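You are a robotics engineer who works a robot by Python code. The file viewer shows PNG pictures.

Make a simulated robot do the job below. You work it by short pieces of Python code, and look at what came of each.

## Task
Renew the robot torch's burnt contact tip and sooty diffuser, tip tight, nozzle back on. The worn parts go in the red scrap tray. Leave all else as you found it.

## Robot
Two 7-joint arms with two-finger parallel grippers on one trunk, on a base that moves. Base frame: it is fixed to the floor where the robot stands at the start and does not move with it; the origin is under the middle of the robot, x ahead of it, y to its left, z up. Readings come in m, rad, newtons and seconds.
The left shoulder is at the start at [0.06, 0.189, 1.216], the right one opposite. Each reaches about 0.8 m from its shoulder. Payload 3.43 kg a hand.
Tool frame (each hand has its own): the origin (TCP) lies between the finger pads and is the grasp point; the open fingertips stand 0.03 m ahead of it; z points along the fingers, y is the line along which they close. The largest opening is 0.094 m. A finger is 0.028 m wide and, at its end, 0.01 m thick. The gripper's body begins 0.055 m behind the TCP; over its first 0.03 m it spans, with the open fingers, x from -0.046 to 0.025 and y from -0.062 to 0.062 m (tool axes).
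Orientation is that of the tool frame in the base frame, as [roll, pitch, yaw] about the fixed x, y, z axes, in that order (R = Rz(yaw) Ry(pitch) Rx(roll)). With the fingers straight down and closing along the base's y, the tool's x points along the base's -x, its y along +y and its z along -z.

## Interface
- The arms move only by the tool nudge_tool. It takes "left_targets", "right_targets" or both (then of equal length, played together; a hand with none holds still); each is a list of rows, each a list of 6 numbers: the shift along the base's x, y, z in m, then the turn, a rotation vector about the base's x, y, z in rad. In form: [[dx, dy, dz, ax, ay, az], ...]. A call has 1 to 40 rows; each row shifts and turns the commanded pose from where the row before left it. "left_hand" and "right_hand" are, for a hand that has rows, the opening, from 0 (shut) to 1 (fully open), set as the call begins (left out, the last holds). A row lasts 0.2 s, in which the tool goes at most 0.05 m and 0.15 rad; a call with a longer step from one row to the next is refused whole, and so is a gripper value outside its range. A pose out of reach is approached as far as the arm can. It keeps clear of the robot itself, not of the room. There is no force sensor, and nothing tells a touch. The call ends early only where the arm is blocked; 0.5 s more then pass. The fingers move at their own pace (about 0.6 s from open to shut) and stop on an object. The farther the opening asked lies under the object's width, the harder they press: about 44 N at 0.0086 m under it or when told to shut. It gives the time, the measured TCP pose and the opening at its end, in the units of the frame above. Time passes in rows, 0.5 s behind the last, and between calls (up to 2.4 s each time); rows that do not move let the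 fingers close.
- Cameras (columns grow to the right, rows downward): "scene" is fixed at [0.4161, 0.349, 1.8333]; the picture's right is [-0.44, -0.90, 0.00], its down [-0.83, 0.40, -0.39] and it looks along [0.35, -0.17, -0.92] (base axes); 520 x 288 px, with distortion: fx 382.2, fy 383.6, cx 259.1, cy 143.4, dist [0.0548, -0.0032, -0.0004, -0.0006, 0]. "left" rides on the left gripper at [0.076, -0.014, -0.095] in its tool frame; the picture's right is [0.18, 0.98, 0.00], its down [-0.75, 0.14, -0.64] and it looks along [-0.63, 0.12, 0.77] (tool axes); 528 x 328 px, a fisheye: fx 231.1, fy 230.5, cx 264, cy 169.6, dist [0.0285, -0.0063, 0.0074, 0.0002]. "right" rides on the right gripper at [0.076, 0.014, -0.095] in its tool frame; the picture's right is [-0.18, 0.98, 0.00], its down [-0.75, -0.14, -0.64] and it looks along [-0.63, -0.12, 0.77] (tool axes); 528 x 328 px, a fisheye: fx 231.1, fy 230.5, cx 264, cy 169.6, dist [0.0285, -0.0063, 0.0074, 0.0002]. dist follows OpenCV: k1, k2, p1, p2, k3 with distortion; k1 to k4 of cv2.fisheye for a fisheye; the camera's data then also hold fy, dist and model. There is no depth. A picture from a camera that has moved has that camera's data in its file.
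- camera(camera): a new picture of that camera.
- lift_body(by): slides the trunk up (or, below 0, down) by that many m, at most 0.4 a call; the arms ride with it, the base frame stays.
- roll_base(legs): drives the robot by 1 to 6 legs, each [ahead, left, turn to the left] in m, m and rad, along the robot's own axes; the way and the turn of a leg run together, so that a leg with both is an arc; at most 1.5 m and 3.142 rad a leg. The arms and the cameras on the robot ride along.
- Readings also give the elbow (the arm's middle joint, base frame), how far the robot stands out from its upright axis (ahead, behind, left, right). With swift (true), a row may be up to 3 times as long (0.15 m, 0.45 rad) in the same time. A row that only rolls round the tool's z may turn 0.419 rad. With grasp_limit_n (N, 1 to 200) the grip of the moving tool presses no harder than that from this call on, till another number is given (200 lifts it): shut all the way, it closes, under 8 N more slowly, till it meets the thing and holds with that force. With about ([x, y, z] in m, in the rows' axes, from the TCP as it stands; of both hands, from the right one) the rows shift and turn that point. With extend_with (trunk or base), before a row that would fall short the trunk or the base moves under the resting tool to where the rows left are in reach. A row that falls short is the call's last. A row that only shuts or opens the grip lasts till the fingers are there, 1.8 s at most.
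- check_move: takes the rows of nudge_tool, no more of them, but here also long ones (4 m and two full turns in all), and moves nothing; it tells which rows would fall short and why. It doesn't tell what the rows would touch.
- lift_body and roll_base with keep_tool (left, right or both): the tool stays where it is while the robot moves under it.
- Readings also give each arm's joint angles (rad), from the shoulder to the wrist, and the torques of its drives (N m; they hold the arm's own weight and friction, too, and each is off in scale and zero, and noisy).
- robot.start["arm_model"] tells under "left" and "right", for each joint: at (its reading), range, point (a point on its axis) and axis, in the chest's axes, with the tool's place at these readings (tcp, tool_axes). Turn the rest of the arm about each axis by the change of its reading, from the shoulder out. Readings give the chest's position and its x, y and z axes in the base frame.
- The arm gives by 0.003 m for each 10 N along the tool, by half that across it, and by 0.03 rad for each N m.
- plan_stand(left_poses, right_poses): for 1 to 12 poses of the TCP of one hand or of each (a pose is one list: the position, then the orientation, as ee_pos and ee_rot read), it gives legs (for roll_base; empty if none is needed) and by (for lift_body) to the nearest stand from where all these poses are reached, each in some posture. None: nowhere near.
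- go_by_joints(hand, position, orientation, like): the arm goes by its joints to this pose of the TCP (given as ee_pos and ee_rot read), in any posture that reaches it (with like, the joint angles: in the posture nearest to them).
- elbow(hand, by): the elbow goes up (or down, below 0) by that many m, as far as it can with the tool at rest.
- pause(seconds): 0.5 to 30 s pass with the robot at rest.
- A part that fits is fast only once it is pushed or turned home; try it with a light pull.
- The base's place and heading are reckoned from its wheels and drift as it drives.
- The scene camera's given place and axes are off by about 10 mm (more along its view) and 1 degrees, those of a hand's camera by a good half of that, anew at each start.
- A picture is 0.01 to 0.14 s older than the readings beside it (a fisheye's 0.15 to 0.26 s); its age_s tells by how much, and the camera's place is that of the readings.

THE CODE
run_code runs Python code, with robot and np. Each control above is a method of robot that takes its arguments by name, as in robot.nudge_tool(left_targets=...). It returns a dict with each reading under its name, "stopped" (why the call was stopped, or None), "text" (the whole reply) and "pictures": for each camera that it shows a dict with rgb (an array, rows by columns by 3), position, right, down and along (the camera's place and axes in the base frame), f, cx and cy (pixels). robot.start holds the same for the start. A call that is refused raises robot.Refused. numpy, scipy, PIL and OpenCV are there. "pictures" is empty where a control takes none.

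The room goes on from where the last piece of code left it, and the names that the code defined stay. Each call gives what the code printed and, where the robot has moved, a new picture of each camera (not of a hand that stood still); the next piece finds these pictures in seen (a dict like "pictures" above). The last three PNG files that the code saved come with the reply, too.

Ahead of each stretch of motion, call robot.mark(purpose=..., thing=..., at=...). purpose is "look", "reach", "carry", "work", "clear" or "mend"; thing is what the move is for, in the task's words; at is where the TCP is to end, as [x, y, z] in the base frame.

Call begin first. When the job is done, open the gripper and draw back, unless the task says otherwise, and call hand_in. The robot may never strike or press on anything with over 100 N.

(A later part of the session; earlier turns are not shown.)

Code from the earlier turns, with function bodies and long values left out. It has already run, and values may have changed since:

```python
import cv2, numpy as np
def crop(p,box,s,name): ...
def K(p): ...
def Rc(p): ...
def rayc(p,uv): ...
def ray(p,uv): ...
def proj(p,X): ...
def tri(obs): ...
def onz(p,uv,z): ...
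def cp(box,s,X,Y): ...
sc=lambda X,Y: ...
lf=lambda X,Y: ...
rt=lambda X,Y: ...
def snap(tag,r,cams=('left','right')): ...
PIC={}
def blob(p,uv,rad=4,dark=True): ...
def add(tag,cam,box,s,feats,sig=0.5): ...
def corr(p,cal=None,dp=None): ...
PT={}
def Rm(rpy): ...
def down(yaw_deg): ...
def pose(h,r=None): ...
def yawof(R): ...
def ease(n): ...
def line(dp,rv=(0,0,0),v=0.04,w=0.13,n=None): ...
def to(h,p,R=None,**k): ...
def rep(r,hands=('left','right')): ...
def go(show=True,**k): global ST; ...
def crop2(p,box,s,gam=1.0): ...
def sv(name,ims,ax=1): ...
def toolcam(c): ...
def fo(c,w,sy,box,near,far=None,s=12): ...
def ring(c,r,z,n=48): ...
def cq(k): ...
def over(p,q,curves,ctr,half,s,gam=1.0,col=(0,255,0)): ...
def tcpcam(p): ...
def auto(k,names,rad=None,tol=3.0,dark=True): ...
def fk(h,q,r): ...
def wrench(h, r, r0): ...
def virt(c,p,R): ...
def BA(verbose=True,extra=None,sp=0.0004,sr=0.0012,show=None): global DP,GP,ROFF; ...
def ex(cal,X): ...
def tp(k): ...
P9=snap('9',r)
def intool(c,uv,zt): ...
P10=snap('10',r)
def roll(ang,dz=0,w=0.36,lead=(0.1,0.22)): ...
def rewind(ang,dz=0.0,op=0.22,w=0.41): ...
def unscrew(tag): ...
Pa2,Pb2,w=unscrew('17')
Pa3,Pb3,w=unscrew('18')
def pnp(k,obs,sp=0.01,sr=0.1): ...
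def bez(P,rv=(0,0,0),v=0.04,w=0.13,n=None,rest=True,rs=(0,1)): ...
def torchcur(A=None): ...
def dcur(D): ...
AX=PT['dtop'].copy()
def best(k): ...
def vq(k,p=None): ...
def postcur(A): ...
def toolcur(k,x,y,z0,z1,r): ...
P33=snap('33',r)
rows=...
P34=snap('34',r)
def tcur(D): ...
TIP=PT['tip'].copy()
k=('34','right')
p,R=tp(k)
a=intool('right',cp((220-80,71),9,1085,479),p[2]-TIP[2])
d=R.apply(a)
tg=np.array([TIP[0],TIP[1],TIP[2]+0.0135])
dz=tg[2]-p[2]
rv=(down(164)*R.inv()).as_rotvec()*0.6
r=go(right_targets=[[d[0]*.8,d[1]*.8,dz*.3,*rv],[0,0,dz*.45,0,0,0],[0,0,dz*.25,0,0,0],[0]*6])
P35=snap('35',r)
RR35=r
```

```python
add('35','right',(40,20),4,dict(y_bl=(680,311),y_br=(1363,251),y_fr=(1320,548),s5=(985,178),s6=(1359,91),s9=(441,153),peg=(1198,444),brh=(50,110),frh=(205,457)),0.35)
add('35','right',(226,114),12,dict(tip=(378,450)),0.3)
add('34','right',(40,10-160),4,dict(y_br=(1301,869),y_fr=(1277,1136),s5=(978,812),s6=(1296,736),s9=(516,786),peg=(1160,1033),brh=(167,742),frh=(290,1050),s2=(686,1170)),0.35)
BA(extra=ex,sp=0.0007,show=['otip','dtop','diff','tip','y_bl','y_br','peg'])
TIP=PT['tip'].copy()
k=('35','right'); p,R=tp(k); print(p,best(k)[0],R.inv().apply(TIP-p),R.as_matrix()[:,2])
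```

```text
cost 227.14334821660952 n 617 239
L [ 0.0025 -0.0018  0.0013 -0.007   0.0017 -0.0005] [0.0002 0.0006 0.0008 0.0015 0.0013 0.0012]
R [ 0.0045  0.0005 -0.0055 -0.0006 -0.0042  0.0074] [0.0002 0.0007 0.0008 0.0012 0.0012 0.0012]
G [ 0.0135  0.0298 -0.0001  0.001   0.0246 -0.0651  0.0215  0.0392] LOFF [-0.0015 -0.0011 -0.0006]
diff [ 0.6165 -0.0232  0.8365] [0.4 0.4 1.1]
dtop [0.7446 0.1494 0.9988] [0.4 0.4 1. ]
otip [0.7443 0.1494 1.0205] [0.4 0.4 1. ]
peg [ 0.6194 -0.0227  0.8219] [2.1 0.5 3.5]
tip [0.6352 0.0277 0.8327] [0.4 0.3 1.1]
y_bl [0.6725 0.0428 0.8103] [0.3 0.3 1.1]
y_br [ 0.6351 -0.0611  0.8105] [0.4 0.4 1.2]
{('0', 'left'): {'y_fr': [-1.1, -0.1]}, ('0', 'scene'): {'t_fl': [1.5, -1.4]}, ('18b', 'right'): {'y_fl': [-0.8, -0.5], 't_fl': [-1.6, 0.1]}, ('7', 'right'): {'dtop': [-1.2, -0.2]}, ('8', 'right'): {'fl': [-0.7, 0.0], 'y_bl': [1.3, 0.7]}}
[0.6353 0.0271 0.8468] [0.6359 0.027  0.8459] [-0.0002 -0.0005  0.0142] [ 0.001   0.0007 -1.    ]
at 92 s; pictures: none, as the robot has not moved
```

```python
r=go(right_targets=[[0,0.0003,0,0,0,0],[0]*6,[0]*6],right_hand=0.0,grasp_limit_n=200)
P36=snap('36',r)
print(wrench('right',r,RR35))
if 0.007<r['right_grip_width']<0.0095:
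    AX=(PT['dtop']+PT['otip'])/2
    tg=np.array([AX[0],AX[1],1.050]); p1=p+[0,0.0003,.018]
    rows=[[0,0,.006,0,0,0],[0,0,.012,0,0,0]]+bez([p1,p1+[0,0,.12],p1+[0.01,0.01,.24],tg+[-.03,-.035,.06],tg+[0,0,.04],tg],(down(180)*R.inv()).as_rotvec(),v=.045,rs=(0.1,0.9))
    print(robot.check_move(right_targets=rows)['text'])
    robot.mark(purpose='carry',thing='new contact tip',at=list(tg))
    r=go(right_targets=rows)
    P37=snap('37',r); print(best(('37','right'))[0],tp(('37','right'))[1].as_matrix()[:,2]); RR37=r
    sv('a.png',[crop2(Pb3['left'],(69,119,129,189),12,.8),crop2(P37['left'],(69,119,129,189),12,.8)])
    sv('b.png',[crop2(P36['right'],(235,85,285,170),10,.7),crop2(Pb3['right'],(235,85,285,170),10,.7),crop2(P37['right'],(235,85,285,170),10,.7)])
```

```text
right [0.6381 0.0277 0.8462] yaw 163.9 z [-0.0002 -0.0006 -1.    ] w 0.008 
  q [-0.339, 0.75, 0.742, 1.457, 0.002, 0.19, -2.868] 
  tq [0.64, -13.64, -7.59, -2.29, -0.17, 0.05, 0.02]
t 93.0 stopped None chest [0.2884, 0.2277, 1.2173]
[ 1.8731 -0.4165 -1.427  -0.6581  0.4855 -0.0345]
every row is in reach
right [0.7453 0.1498 1.0497] yaw 179.9 z [ 0.002  -0.0016 -1.    ] w 0.008 
  q [-0.597, 0.639, 0.367, 1.257, -0.003, 0.878, -2.883] 
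  tq [0.44, -15.01, -10.44, -5.41, -0.08, 0.06, -0.01]
t 96.2 stopped None chest [0.2884, 0.228, 1.2173]
[0.7437 0.1481 1.0488] [ 0.0004 -0.0028 -1.    ]
at 96 s; pictures: scene, right, a.png, b.png
```

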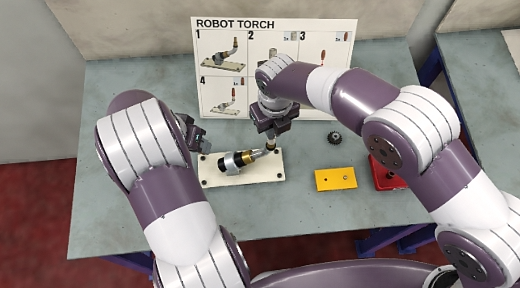

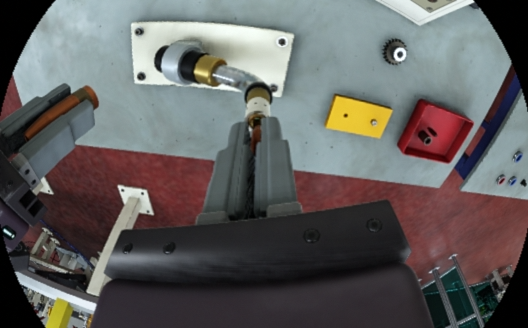

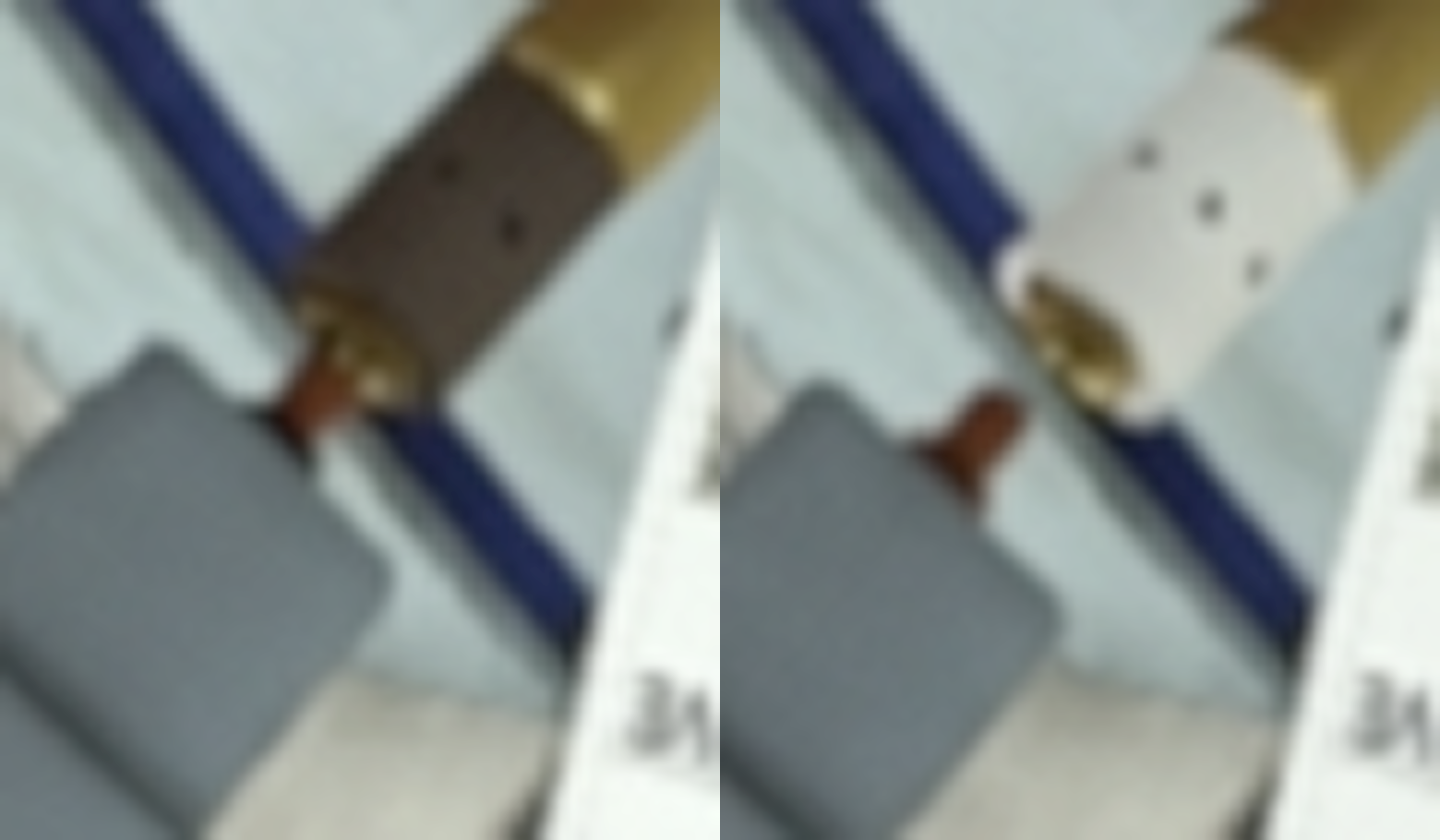

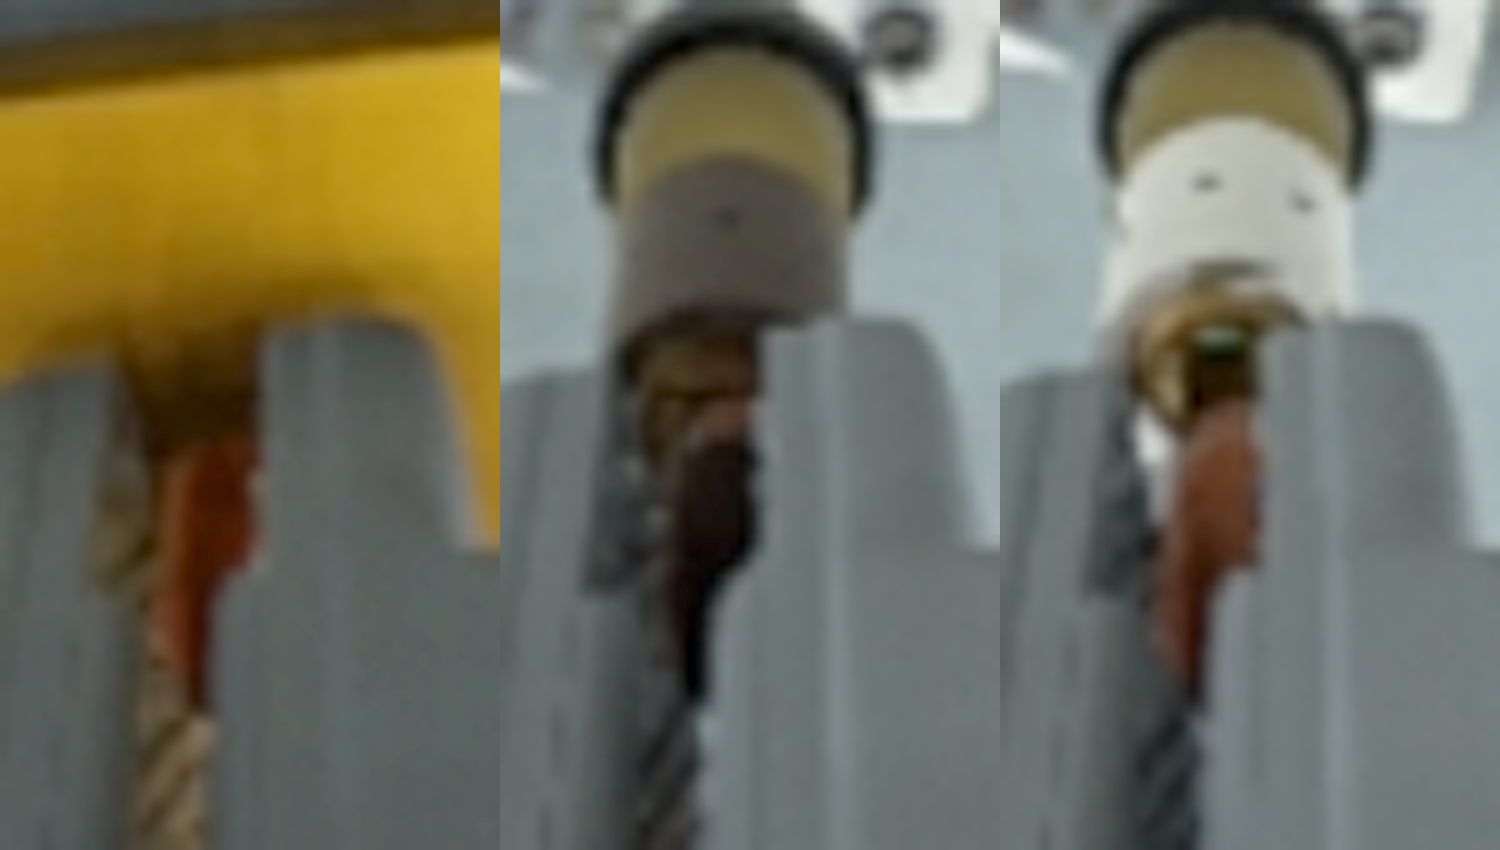

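```python
k=('37','right'); p,R=best(k)
print('dtop',intool('right',cp((235,85),10,226,360),p[2]-0.999))
print('collar',intool('right',cp((235,85),10,234.5,125),p[2]-0.947))
print('old free: collar',intool('right',cp((235,85),10,733-500,150),1.0426-0.947), 'gripped 12/15/17b')
sv('c.png',[crop2(PIC[(t,'right')],(235,85,285,135),7,.7) for t in ('12','15','17b','37')])
q=vq(k)
tc=lambda: toolcur(k,0,0,.035,.043,.003)+toolcur(k,0,0,.0185,.035,.0044)
dc=[ring(AX,.0093,.999),ring(AX,.0063,.9985,32),ring(AX,.0033,.9985,24),ring(AX,.0128,.947)]
sv('a.png',[over(P37['left'],cq(('8','left')),dc+tc(),np.r_[AX[:2],1.0],(25,30),16,.8),over(P37['right'],q,dc+tc(),np.r_[AX[:2],0.995],(22,30),16,.7)])
```

```text
dtop [ 0.0019 -0.0009  0.0498]
collar [-0.0005 -0.0018  0.1018]
old free: collar [-0.0005 -0.0018  0.0956] gripped 12/15/17b
box (np.int64(72), np.int64(119)) s 16
box (np.int64(235), np.int64(90)) s 16
at 96 s; pictures: c.png, a.png
```

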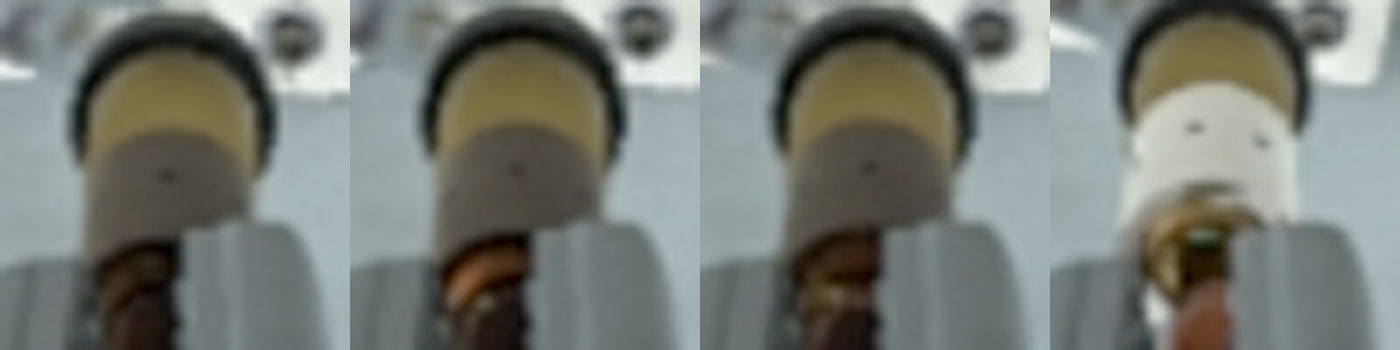

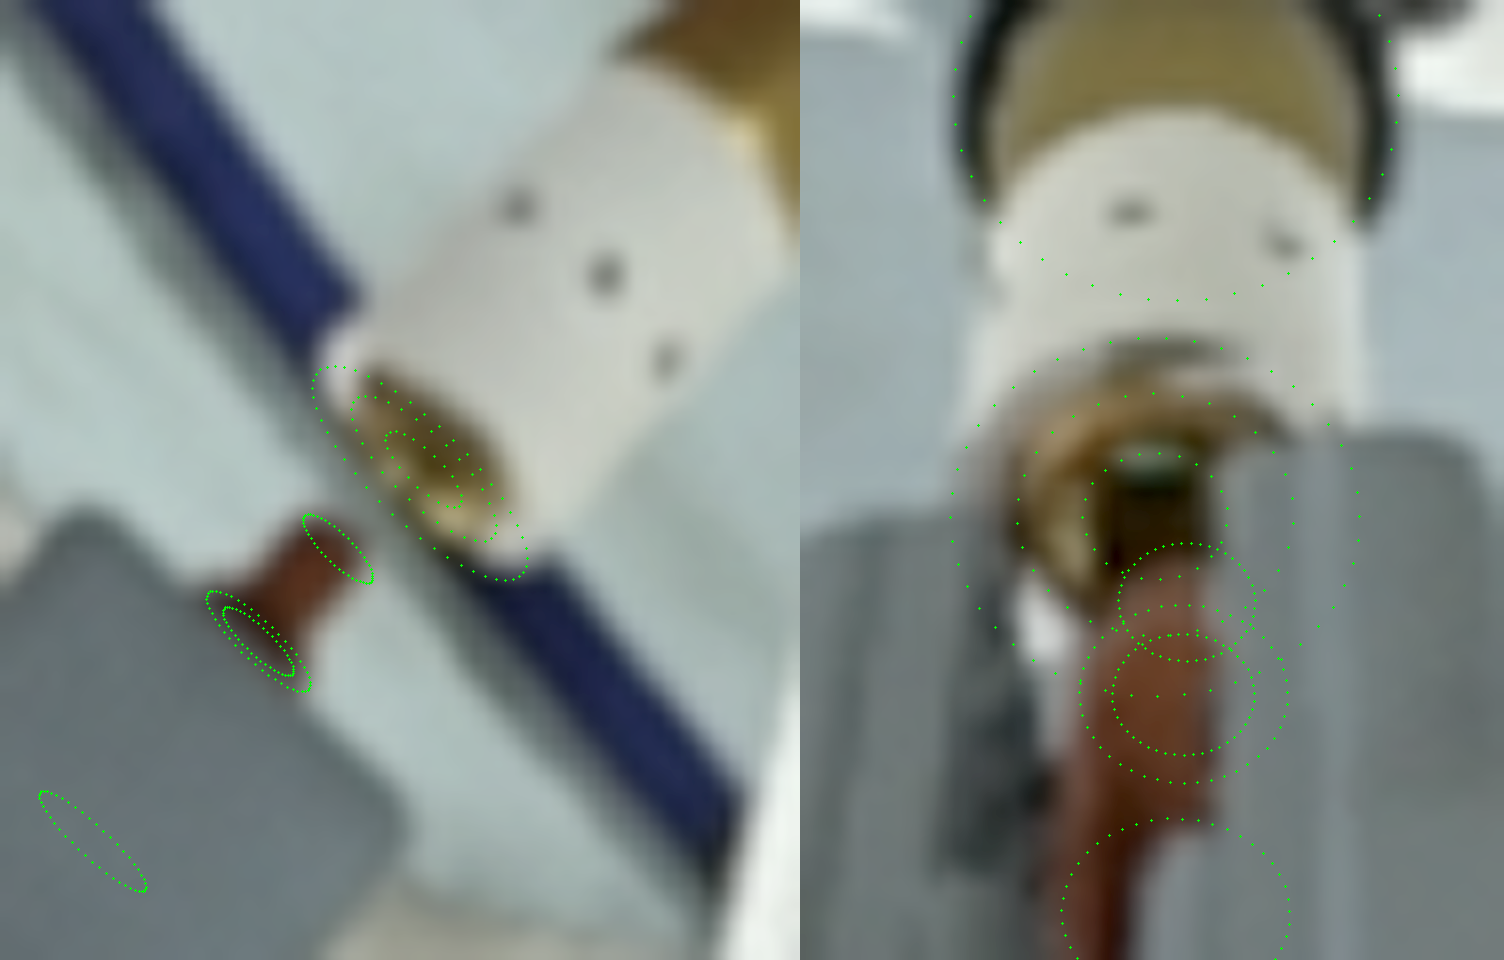

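```python
robot.mark(purpose='work',thing='new contact tip',at=[AX[0],AX[1],1.039])
r=go(right_targets=[[0.0002,0.001,-.002,0,0,0],[0,0,-.003,0,0,0],[0,0,-.003,0,0,0],[0,0,-.0025,0,0,0],[0]*6])
P38=snap('38',r); print(best(('38','right'))[0],wrench('right',r,RR37)); RR38=r
sv('a.png',[crop2(Pb2['left'],(69,119,129,189),12,.8),crop2(P38['left'],(69,119,129,189),12,.8)])
sv('b.png',[crop2(Pb2['right'],(235,85,285,170),10,.7),crop2(P38['right'],(235,85,285,170),10,.7)])
```

```text
right [0.7469 0.1501 1.0398] yaw 179.9 z [-0.     -0.0016 -1.    ] w 0.008 
  q [-0.599, 0.654, 0.372, 1.25, -0.002, 0.862, -2.882] 
  tq [-0.43, -14.94, -9.83, -5.03, 0.02, -0.12, 0.03]
t 97.3 stopped None chest [0.2887, 0.2277, 1.2173]
[0.7445 0.1493 1.0389] [-2.4915  1.2679 -1.0816 -0.1183 -0.6571 -0.0392]
at 97 s; pictures: scene, right, a.png, b.png
```

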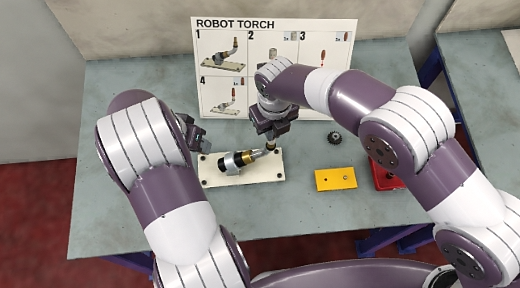

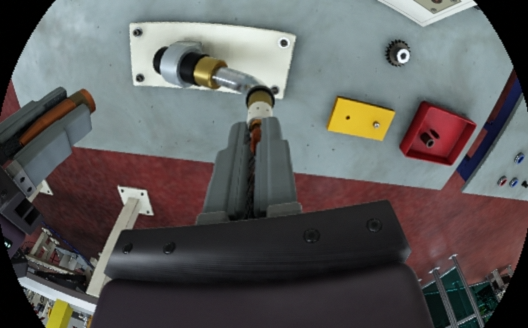

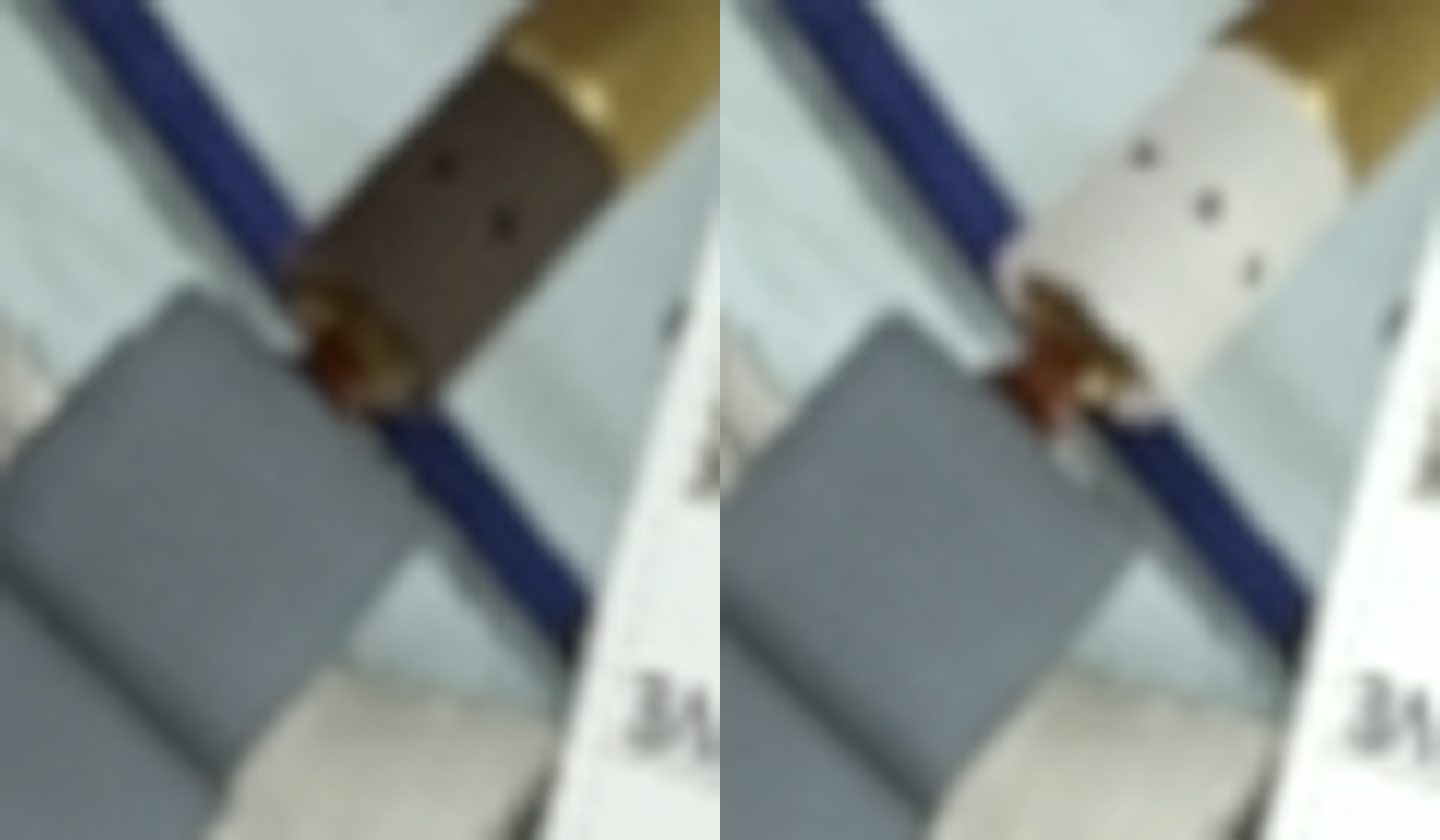

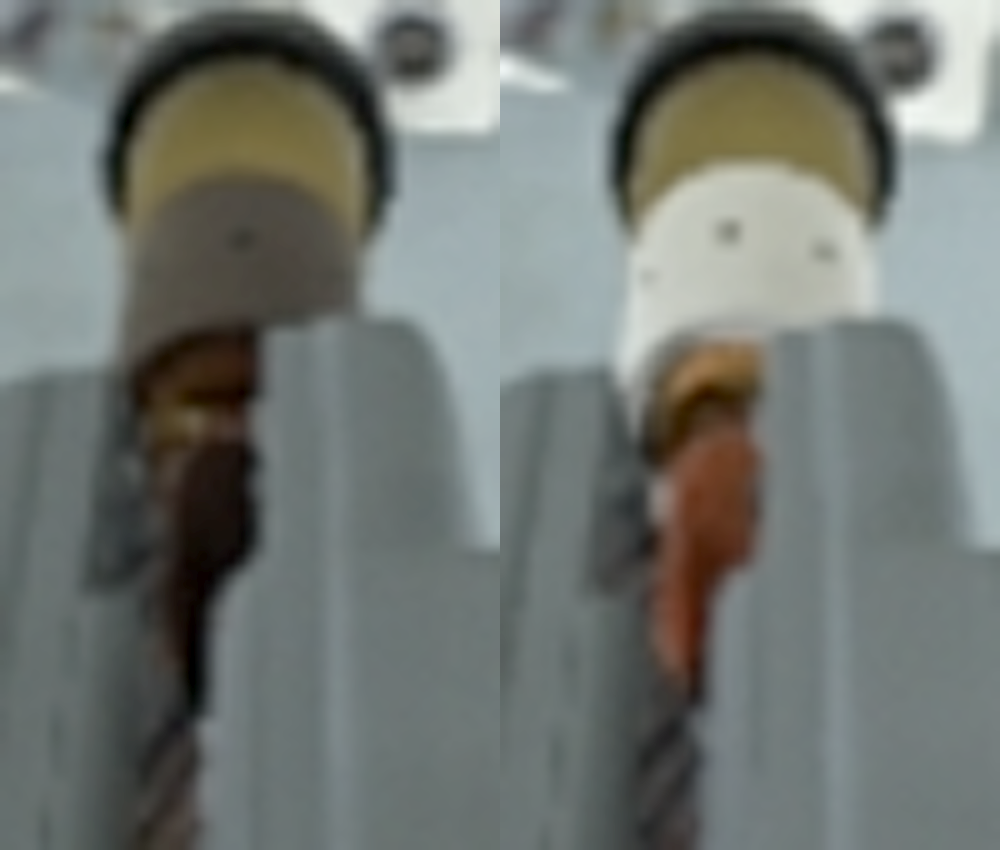

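```python
rows=[[0,-0.0002,-.002,0,0,0]]+roll(-np.radians(328),dz=-0.001,w=0.38)+[[0]*6]
print(robot.check_move(right_targets=rows)['text'])
r=go(right_targets=rows)
P39=snap('39',r); print(best(('39','right'))[0],wrench('right',r,RR37)); RR39=r
sv('a.png',[crop2(P10['left'],(69,119,129,189),12,.8),crop2(P39['left'],(69,119,129,189),12,.8)])
sv('b.png',[crop2(P38['right'],(235,85,285,170),10,.7),crop2(P39['right'],(235,85,285,170),10,.7),crop2(P10['right'],(235,85,285,170),10,.7)])
```

```text
every row is in reach
right [0.746  0.1498 1.039 ] yaw -147.8 z [-0.0005 -0.001  -1.    ] w 0.0085 
  q [-0.599, 0.661, 0.377, 1.237, -0.002, 0.867, 2.836] 
  tq [0.06, -13.26, -8.13, -4.24, -0.01, -0.66, -0.04]
t 101.3 stopped None chest [0.2878, 0.2261, 1.2173]
[0.7442 0.1494 1.0382] [-3.128  -0.0733 -6.2155  0.3081 -1.3002  0.0323]
at 101 s; pictures: scene, right, a.png, b.png
```

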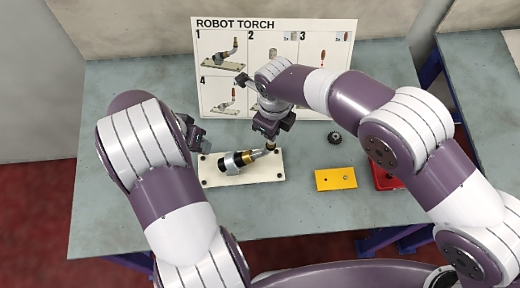

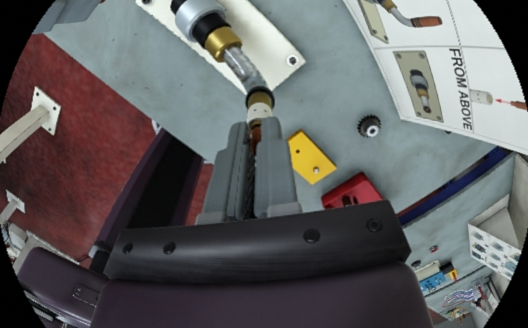

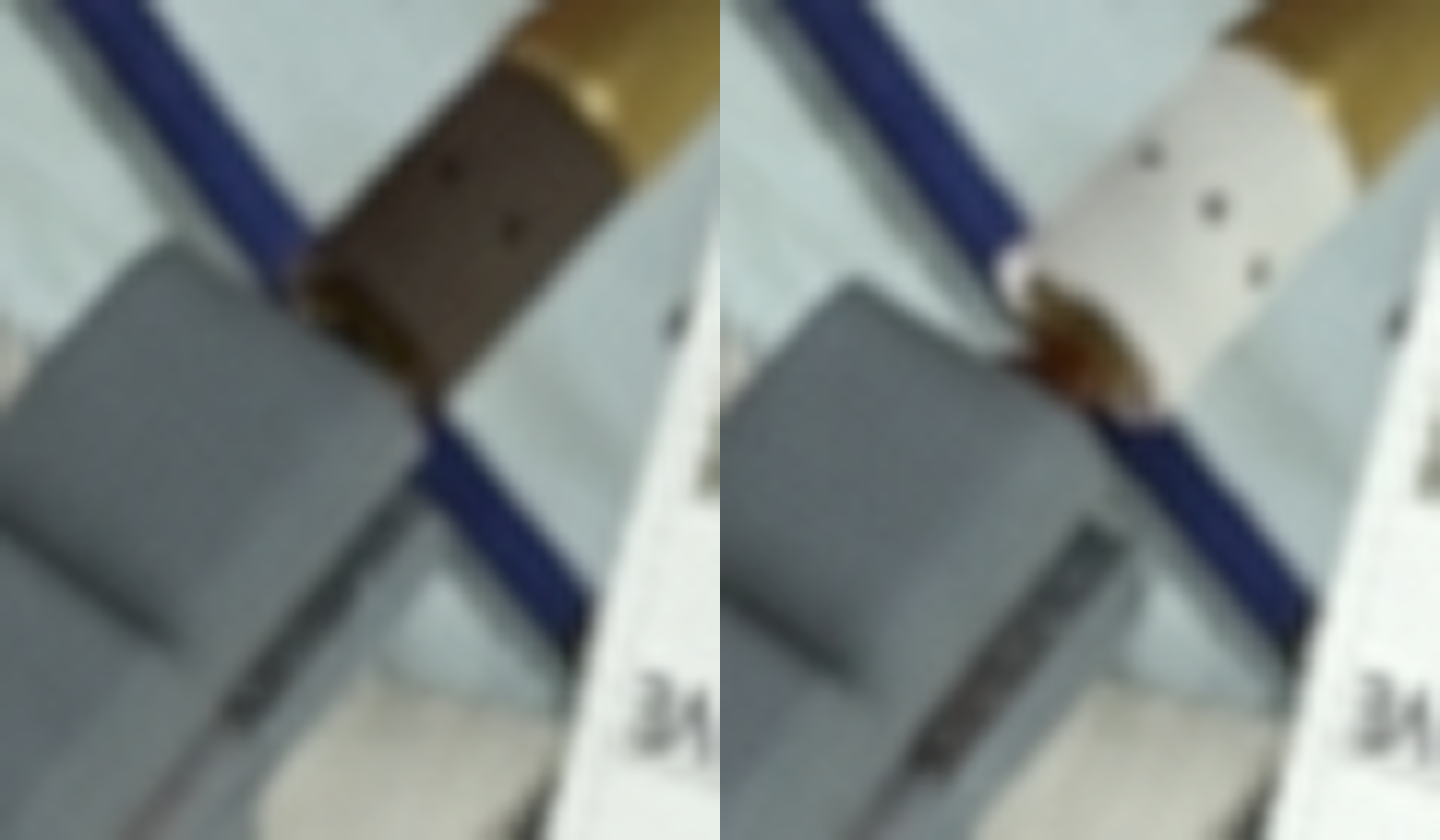

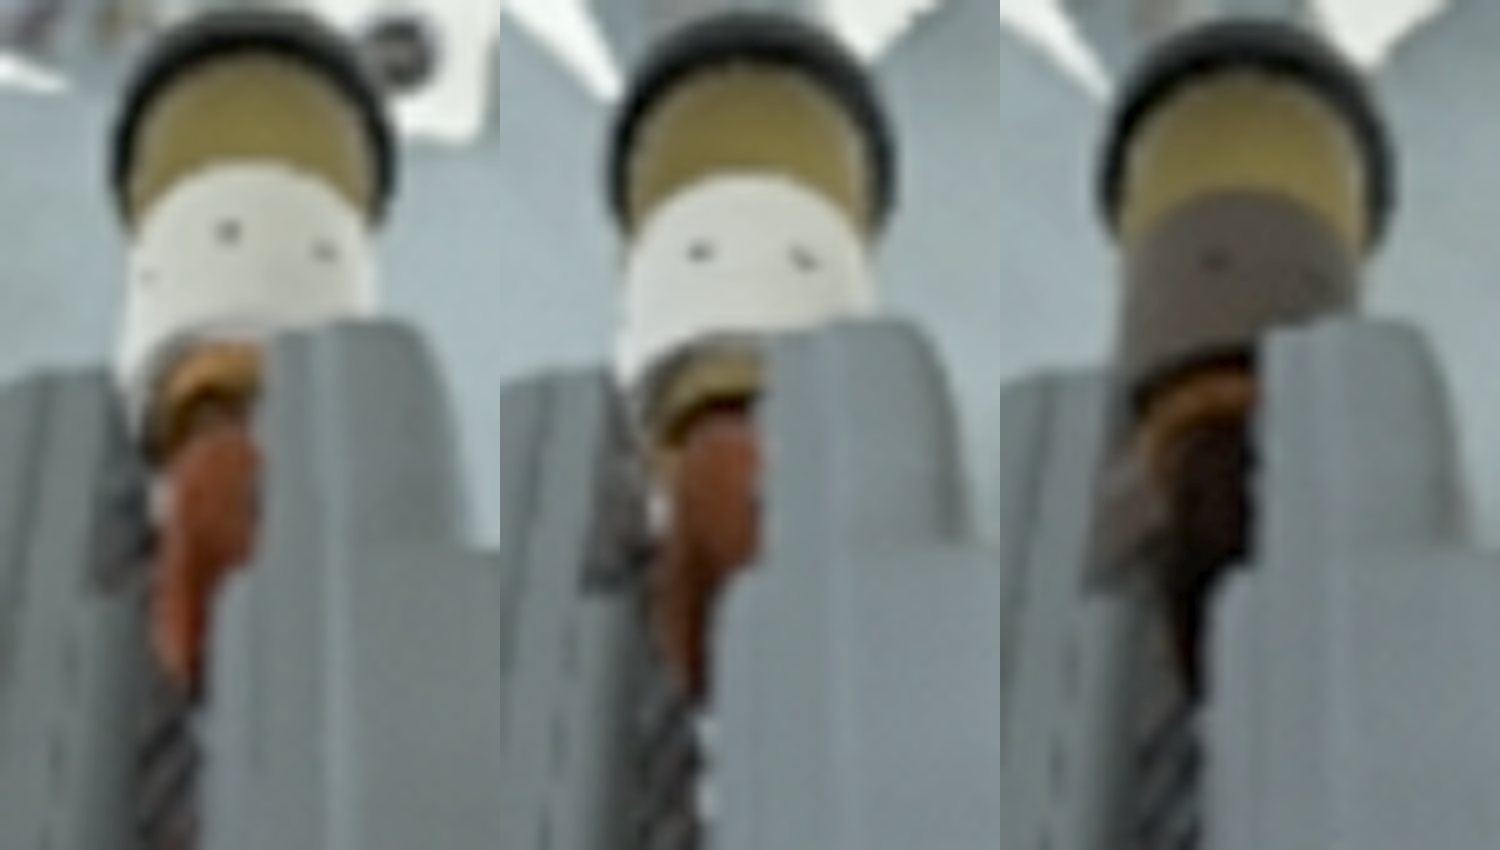

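```python
r=go(right_targets=[[0,0,.0025,0,0,0]]*2)
P40=snap('40',r); print(best(('40','right'))[0],wrench('right',r,RR37)); RR40=r
sv('a.png',[crop2(P39['left'],(69,119,129,189),12,.8),crop2(P40['left'],(69,119,129,189),12,.8)])
```

```text
right [0.746  0.1498 1.039 ] yaw -147.8 z [-0.0022 -0.0021 -1.    ] w 0.0085 
  q [-0.599, 0.654, 0.379, 1.243, -0.002, 0.866, 2.836] 
  tq [0.55, -19.74, -12.97, -6.6, 0.03, 0.04, -0.05]
t 101.9 stopped None chest [0.2906, 0.2267, 1.2161]
[0.7443 0.1495 1.0382] [-5.1785 -1.6459  8.738   0.5152 -1.0343  0.0404]
at 102 s; pictures: scene, a.png
```

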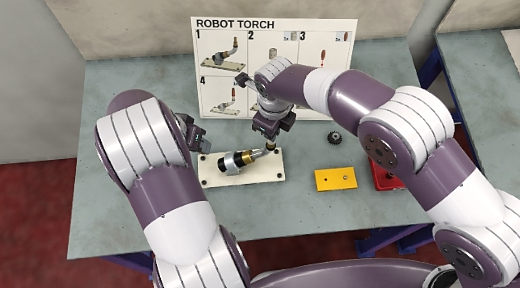

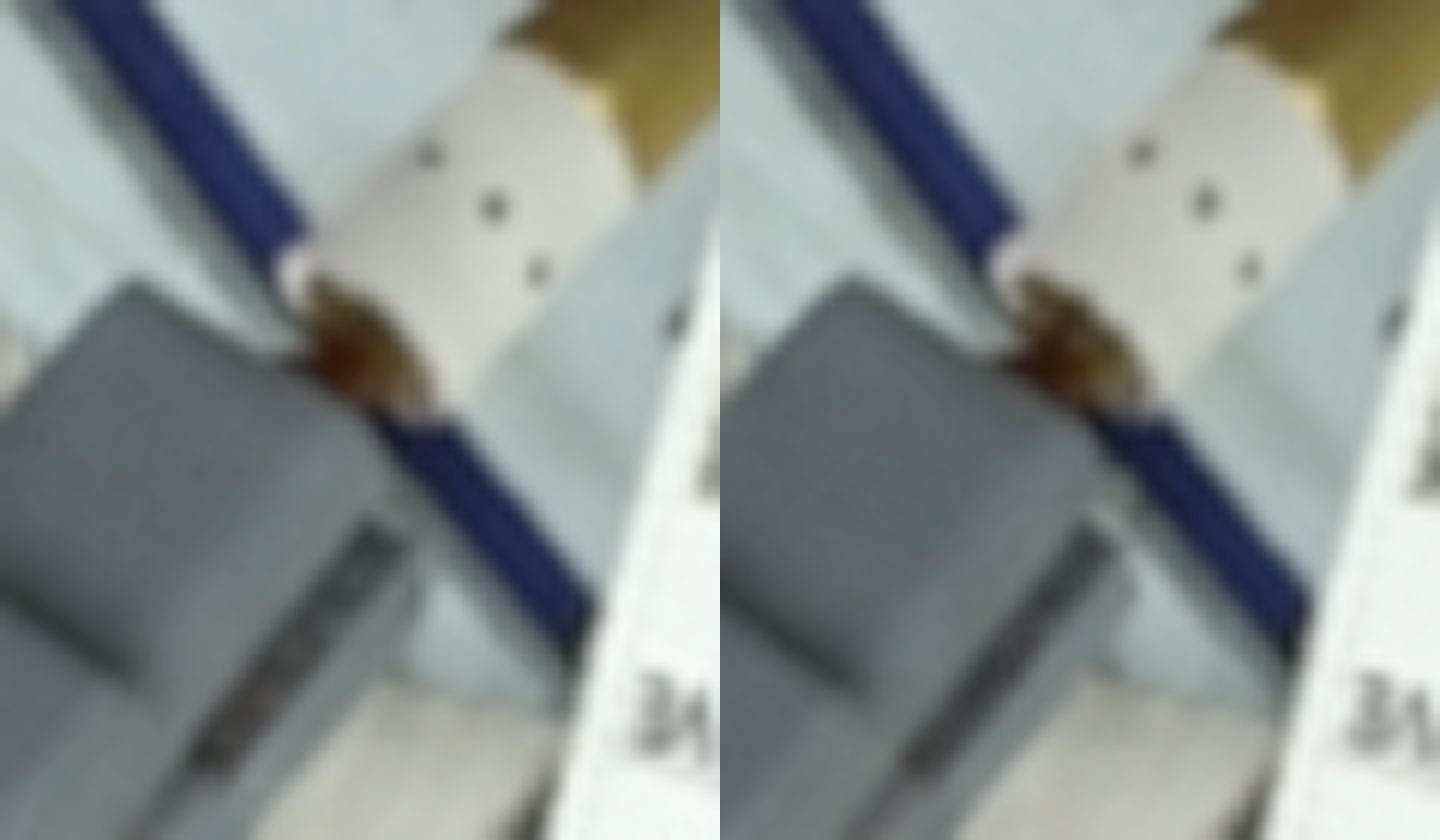

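```python
def screw(tag,dz0,ang=328):
    r0=rewind(np.radians(328),dz0)
    Pa=snap(tag+'a',r0)
    r=go(right_targets=[[0]*6]*3+roll(-np.radians(ang),dz=-0.0011*ang/328,w=0.40),right_hand=0.0)
    Pb=snap(tag+'b',r); w=wrench('right',r,r0)
    print(best((tag+'a','right'))[0],best((tag+'b','right'))[0],w)
    return Pa,Pb,r
robot.mark(purpose='work',thing='new contact tip',at=[AX[0],AX[1],1.035])
A1,B1,r=screw('41',-0.0035)
if abs(r['right_joint torques'][6])<0.12 and not r['stopped']:
    A2,B2,r=screw('42',0.0)
sv('a.png',[crop2(x['left'],(75,125,120,175),11,.8) for x in (P39,B1,B2)])
sv('b.png',[crop2(x['right'],(235,100,285,170),9,.7) for x in (A1,A2,P9)])
```

```text
right [0.746  0.1502 1.0376] yaw -179.8 z [-0.002  -0.0004 -1.    ] w 0.0202 
  q [-0.599, 0.653, 0.386, 1.241, 0.0, 0.86, -2.889] 
  tq [0.49, -15.73, -10.14, -5.06, -0.03, -0.07, -0.01]
t 105.7 stopped None chest [0.289, 0.2273, 1.2177]
right [0.746  0.1502 1.0374] yaw -148.2 z [-0.002  -0.0043 -1.    ] w 0.0086 
  q [-0.6, 0.656, 0.387, 1.236, -0.005, 0.862, 2.847] 
  tq [-0.72, -16.54, -10.73, -5.69, 0.35, -0.61, -0.02]
t 110.5 stopped None chest [0.2897, 0.2268, 1.2166]
[0.7438 0.1488 1.0375] [0.7438 0.1488 1.0365] [-0.3682  2.4851  0.3068  0.1211 -0.4638  0.0117]
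right [0.7463 0.1509 1.0377] yaw -179.7 z [-0.001  -0.0066 -1.    ] w 0.0205 
  q [-0.602, 0.661, 0.387, 1.229, -0.009, 0.866, -2.882] 
  tq [0.65, -15.23, -10.42, -5.18, -0.03, 0.09, -0.04]
t 114.5 stopped None chest [0.2894, 0.2275, 1.2162]
right [0.7475 0.1499 1.035 ] yaw -148.0 z [-0.0025  0.0003 -1.    ] w 0.0083 
  q [-0.597, 0.663, 0.391, 1.225, 0.002, 0.864, 2.836] 
  tq [0.96, -14.62, -10.06, -5.34, -0.04, -0.56, -0.04]
t 119.1 stopped None chest [0.2883, 0.2279, 1.2175]
[0.7438 0.1504 1.0359] [0.7451 0.1496 1.0344] [ 1.24   -0.3256 -2.7738  0.2154 -0.375  -0.001 ]
at 119 s; pictures: scene, right, a.png, b.png
```

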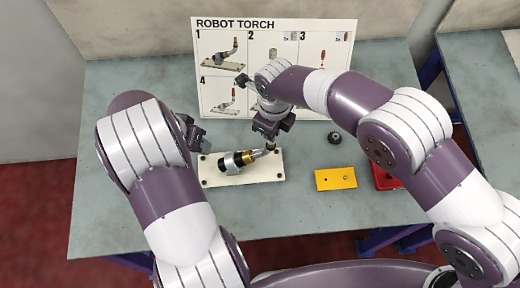

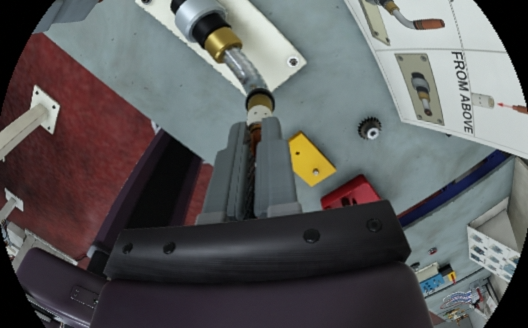

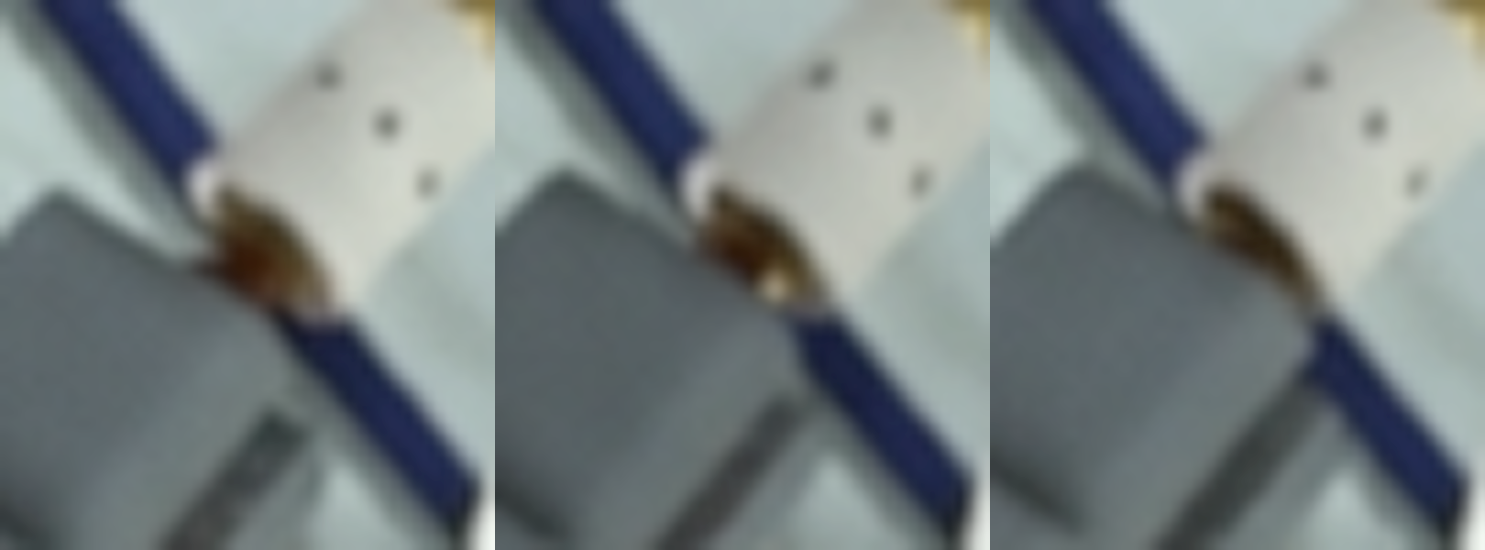

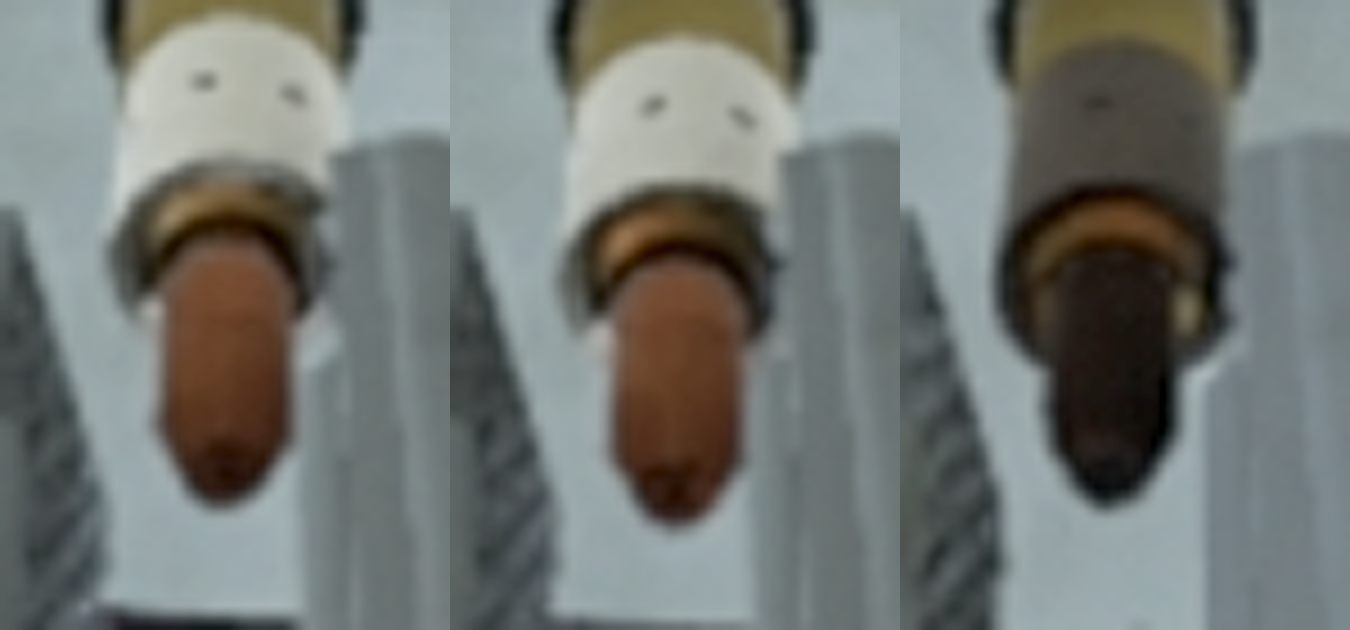

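```python
A3,B3,r=screw('43',0.0008)
sv('a.png',[crop2(x['left'],(75,125,120,175),11,.8) for x in (B2,B3,P10)])
sv('b.png',[crop2(x['right'],(235,100,285,170),9,.7) for x in (A2,A3,P9)])
```

```text
right [0.7475 0.1508 1.0353] yaw -179.8 z [-0.005   0.0006 -1.    ] w 0.0207 
  q [-0.597, 0.66, 0.389, 1.227, 0.002, 0.867, -2.892] 
  tq [0.6, -16.12, -10.03, -4.76, -0.05, -0.08, -0.03]
t 123.3 stopped None chest [0.2904, 0.2273, 1.2167]
right [0.7466 0.1514 1.034 ] yaw -148.0 z [-0.0008  0.0014 -1.    ] w 0.0083 
  q [-0.595, 0.658, 0.396, 1.229, 0.003, 0.857, 2.834] 
  tq [1.63, -13.79, -8.98, -4.17, -0.3, 0.35, -0.02]
t 127.9 stopped None chest [0.2903, 0.2277, 1.2167]
[0.7451 0.15   1.0348] [0.7453 0.1501 1.0344] [ 3.8155 -1.1999 -3.1319 -0.1874  1.1093 -0.0083]
at 128 s; pictures: scene, a.png, b.png
```

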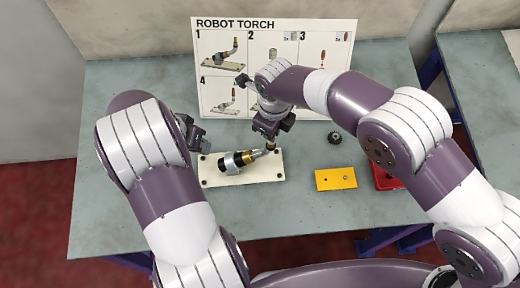

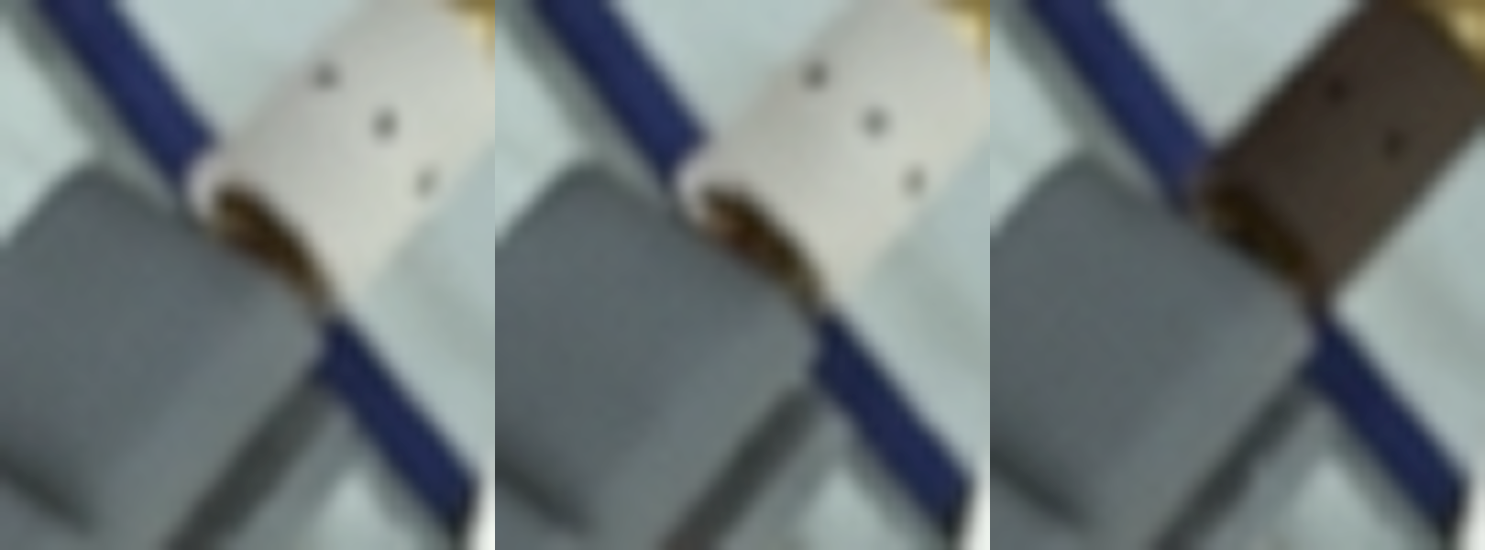

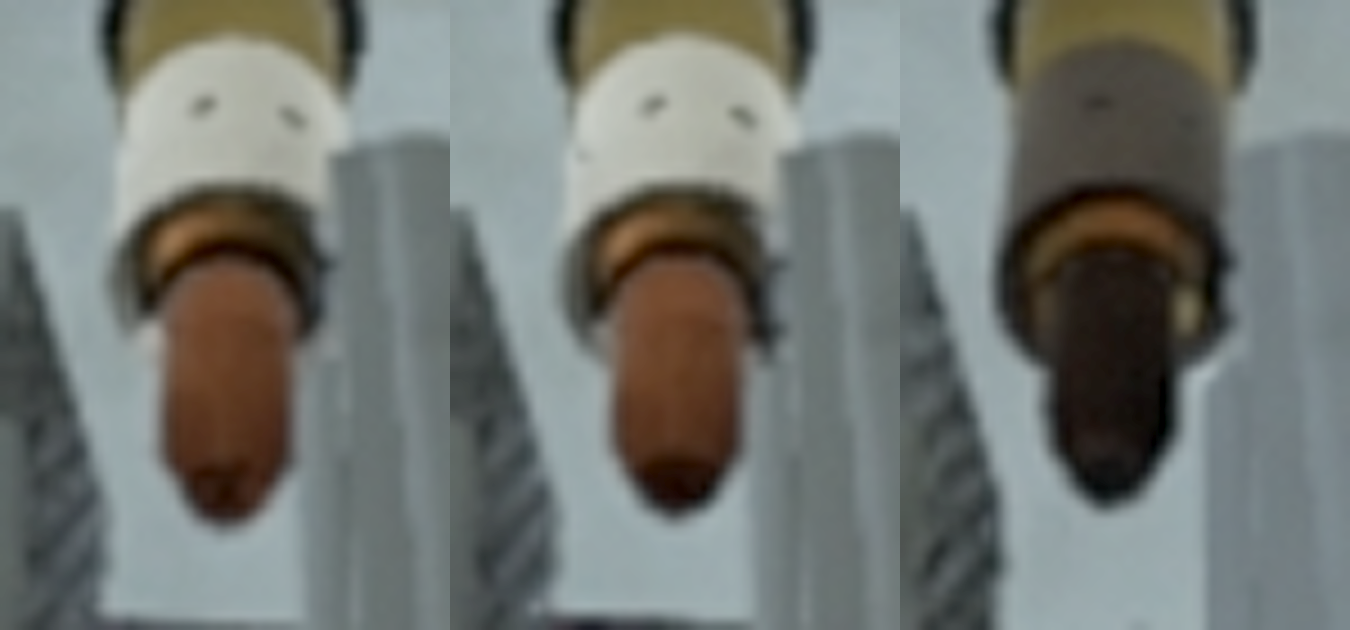

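```python
r0=rewind(np.radians(328),0.0006)
A4=snap('44a',r0); RR44=r0
first=True; tot=0
while tot<5.6:
    st=[0.2,0.3,0.2] if tot<5.0 else [0.2,0.3,0.2]
    if tot+sum(st)>5.73: break
    rows=([[0]*6]*3 if first else [])+[[0,0,-.00004,0,0,-a] for a in st]
    r=go(show=False,right_targets=rows,**({'right_hand':0.0} if first else {})); first=False; tot+=sum(st)
    print(round(tot,2),'yaw %.1f'%yawof(pose('right')[1]),'q7',r['right_joint angles'][6],'tq7',r['right_joint torques'][6],'w',r['right_grip_width'],'z',r['right_ee_pos'][2],r['stopped'])
    if abs(r['right_joint torques'][6]+0.03)>0.1 or r['stopped']: break
B4=snap('44b',r)
sv('b.png',[crop2(x['right'],(235,100,285,170),9,.7) for x in (A3,A4,P9)])
```

```text
right [0.7456 0.1501 1.0346] yaw -179.8 z [ 0.     -0.0036 -1.    ] w 0.0204 
  q [-0.599, 0.654, 0.396, 1.232, -0.003, 0.857, -2.887] 
  tq [0.34, -15.6, -10.07, -5.03, 0.01, 0.07, -0.03]
t 132.1 stopped None chest [0.2904, 0.2273, 1.2167]
0.7 yaw 139.7 q7 -2.178 tq7 -0.01 w 0.0081 z 1.0346 None
1.4 yaw 99.8 q7 -1.485 tq7 -0.02 w 0.0081 z 1.0345 None
2.1 yaw 60.1 q7 -0.792 tq7 0.14 w 0.008 z 1.0344 None
at 136 s; pictures: scene, right, b.png
```

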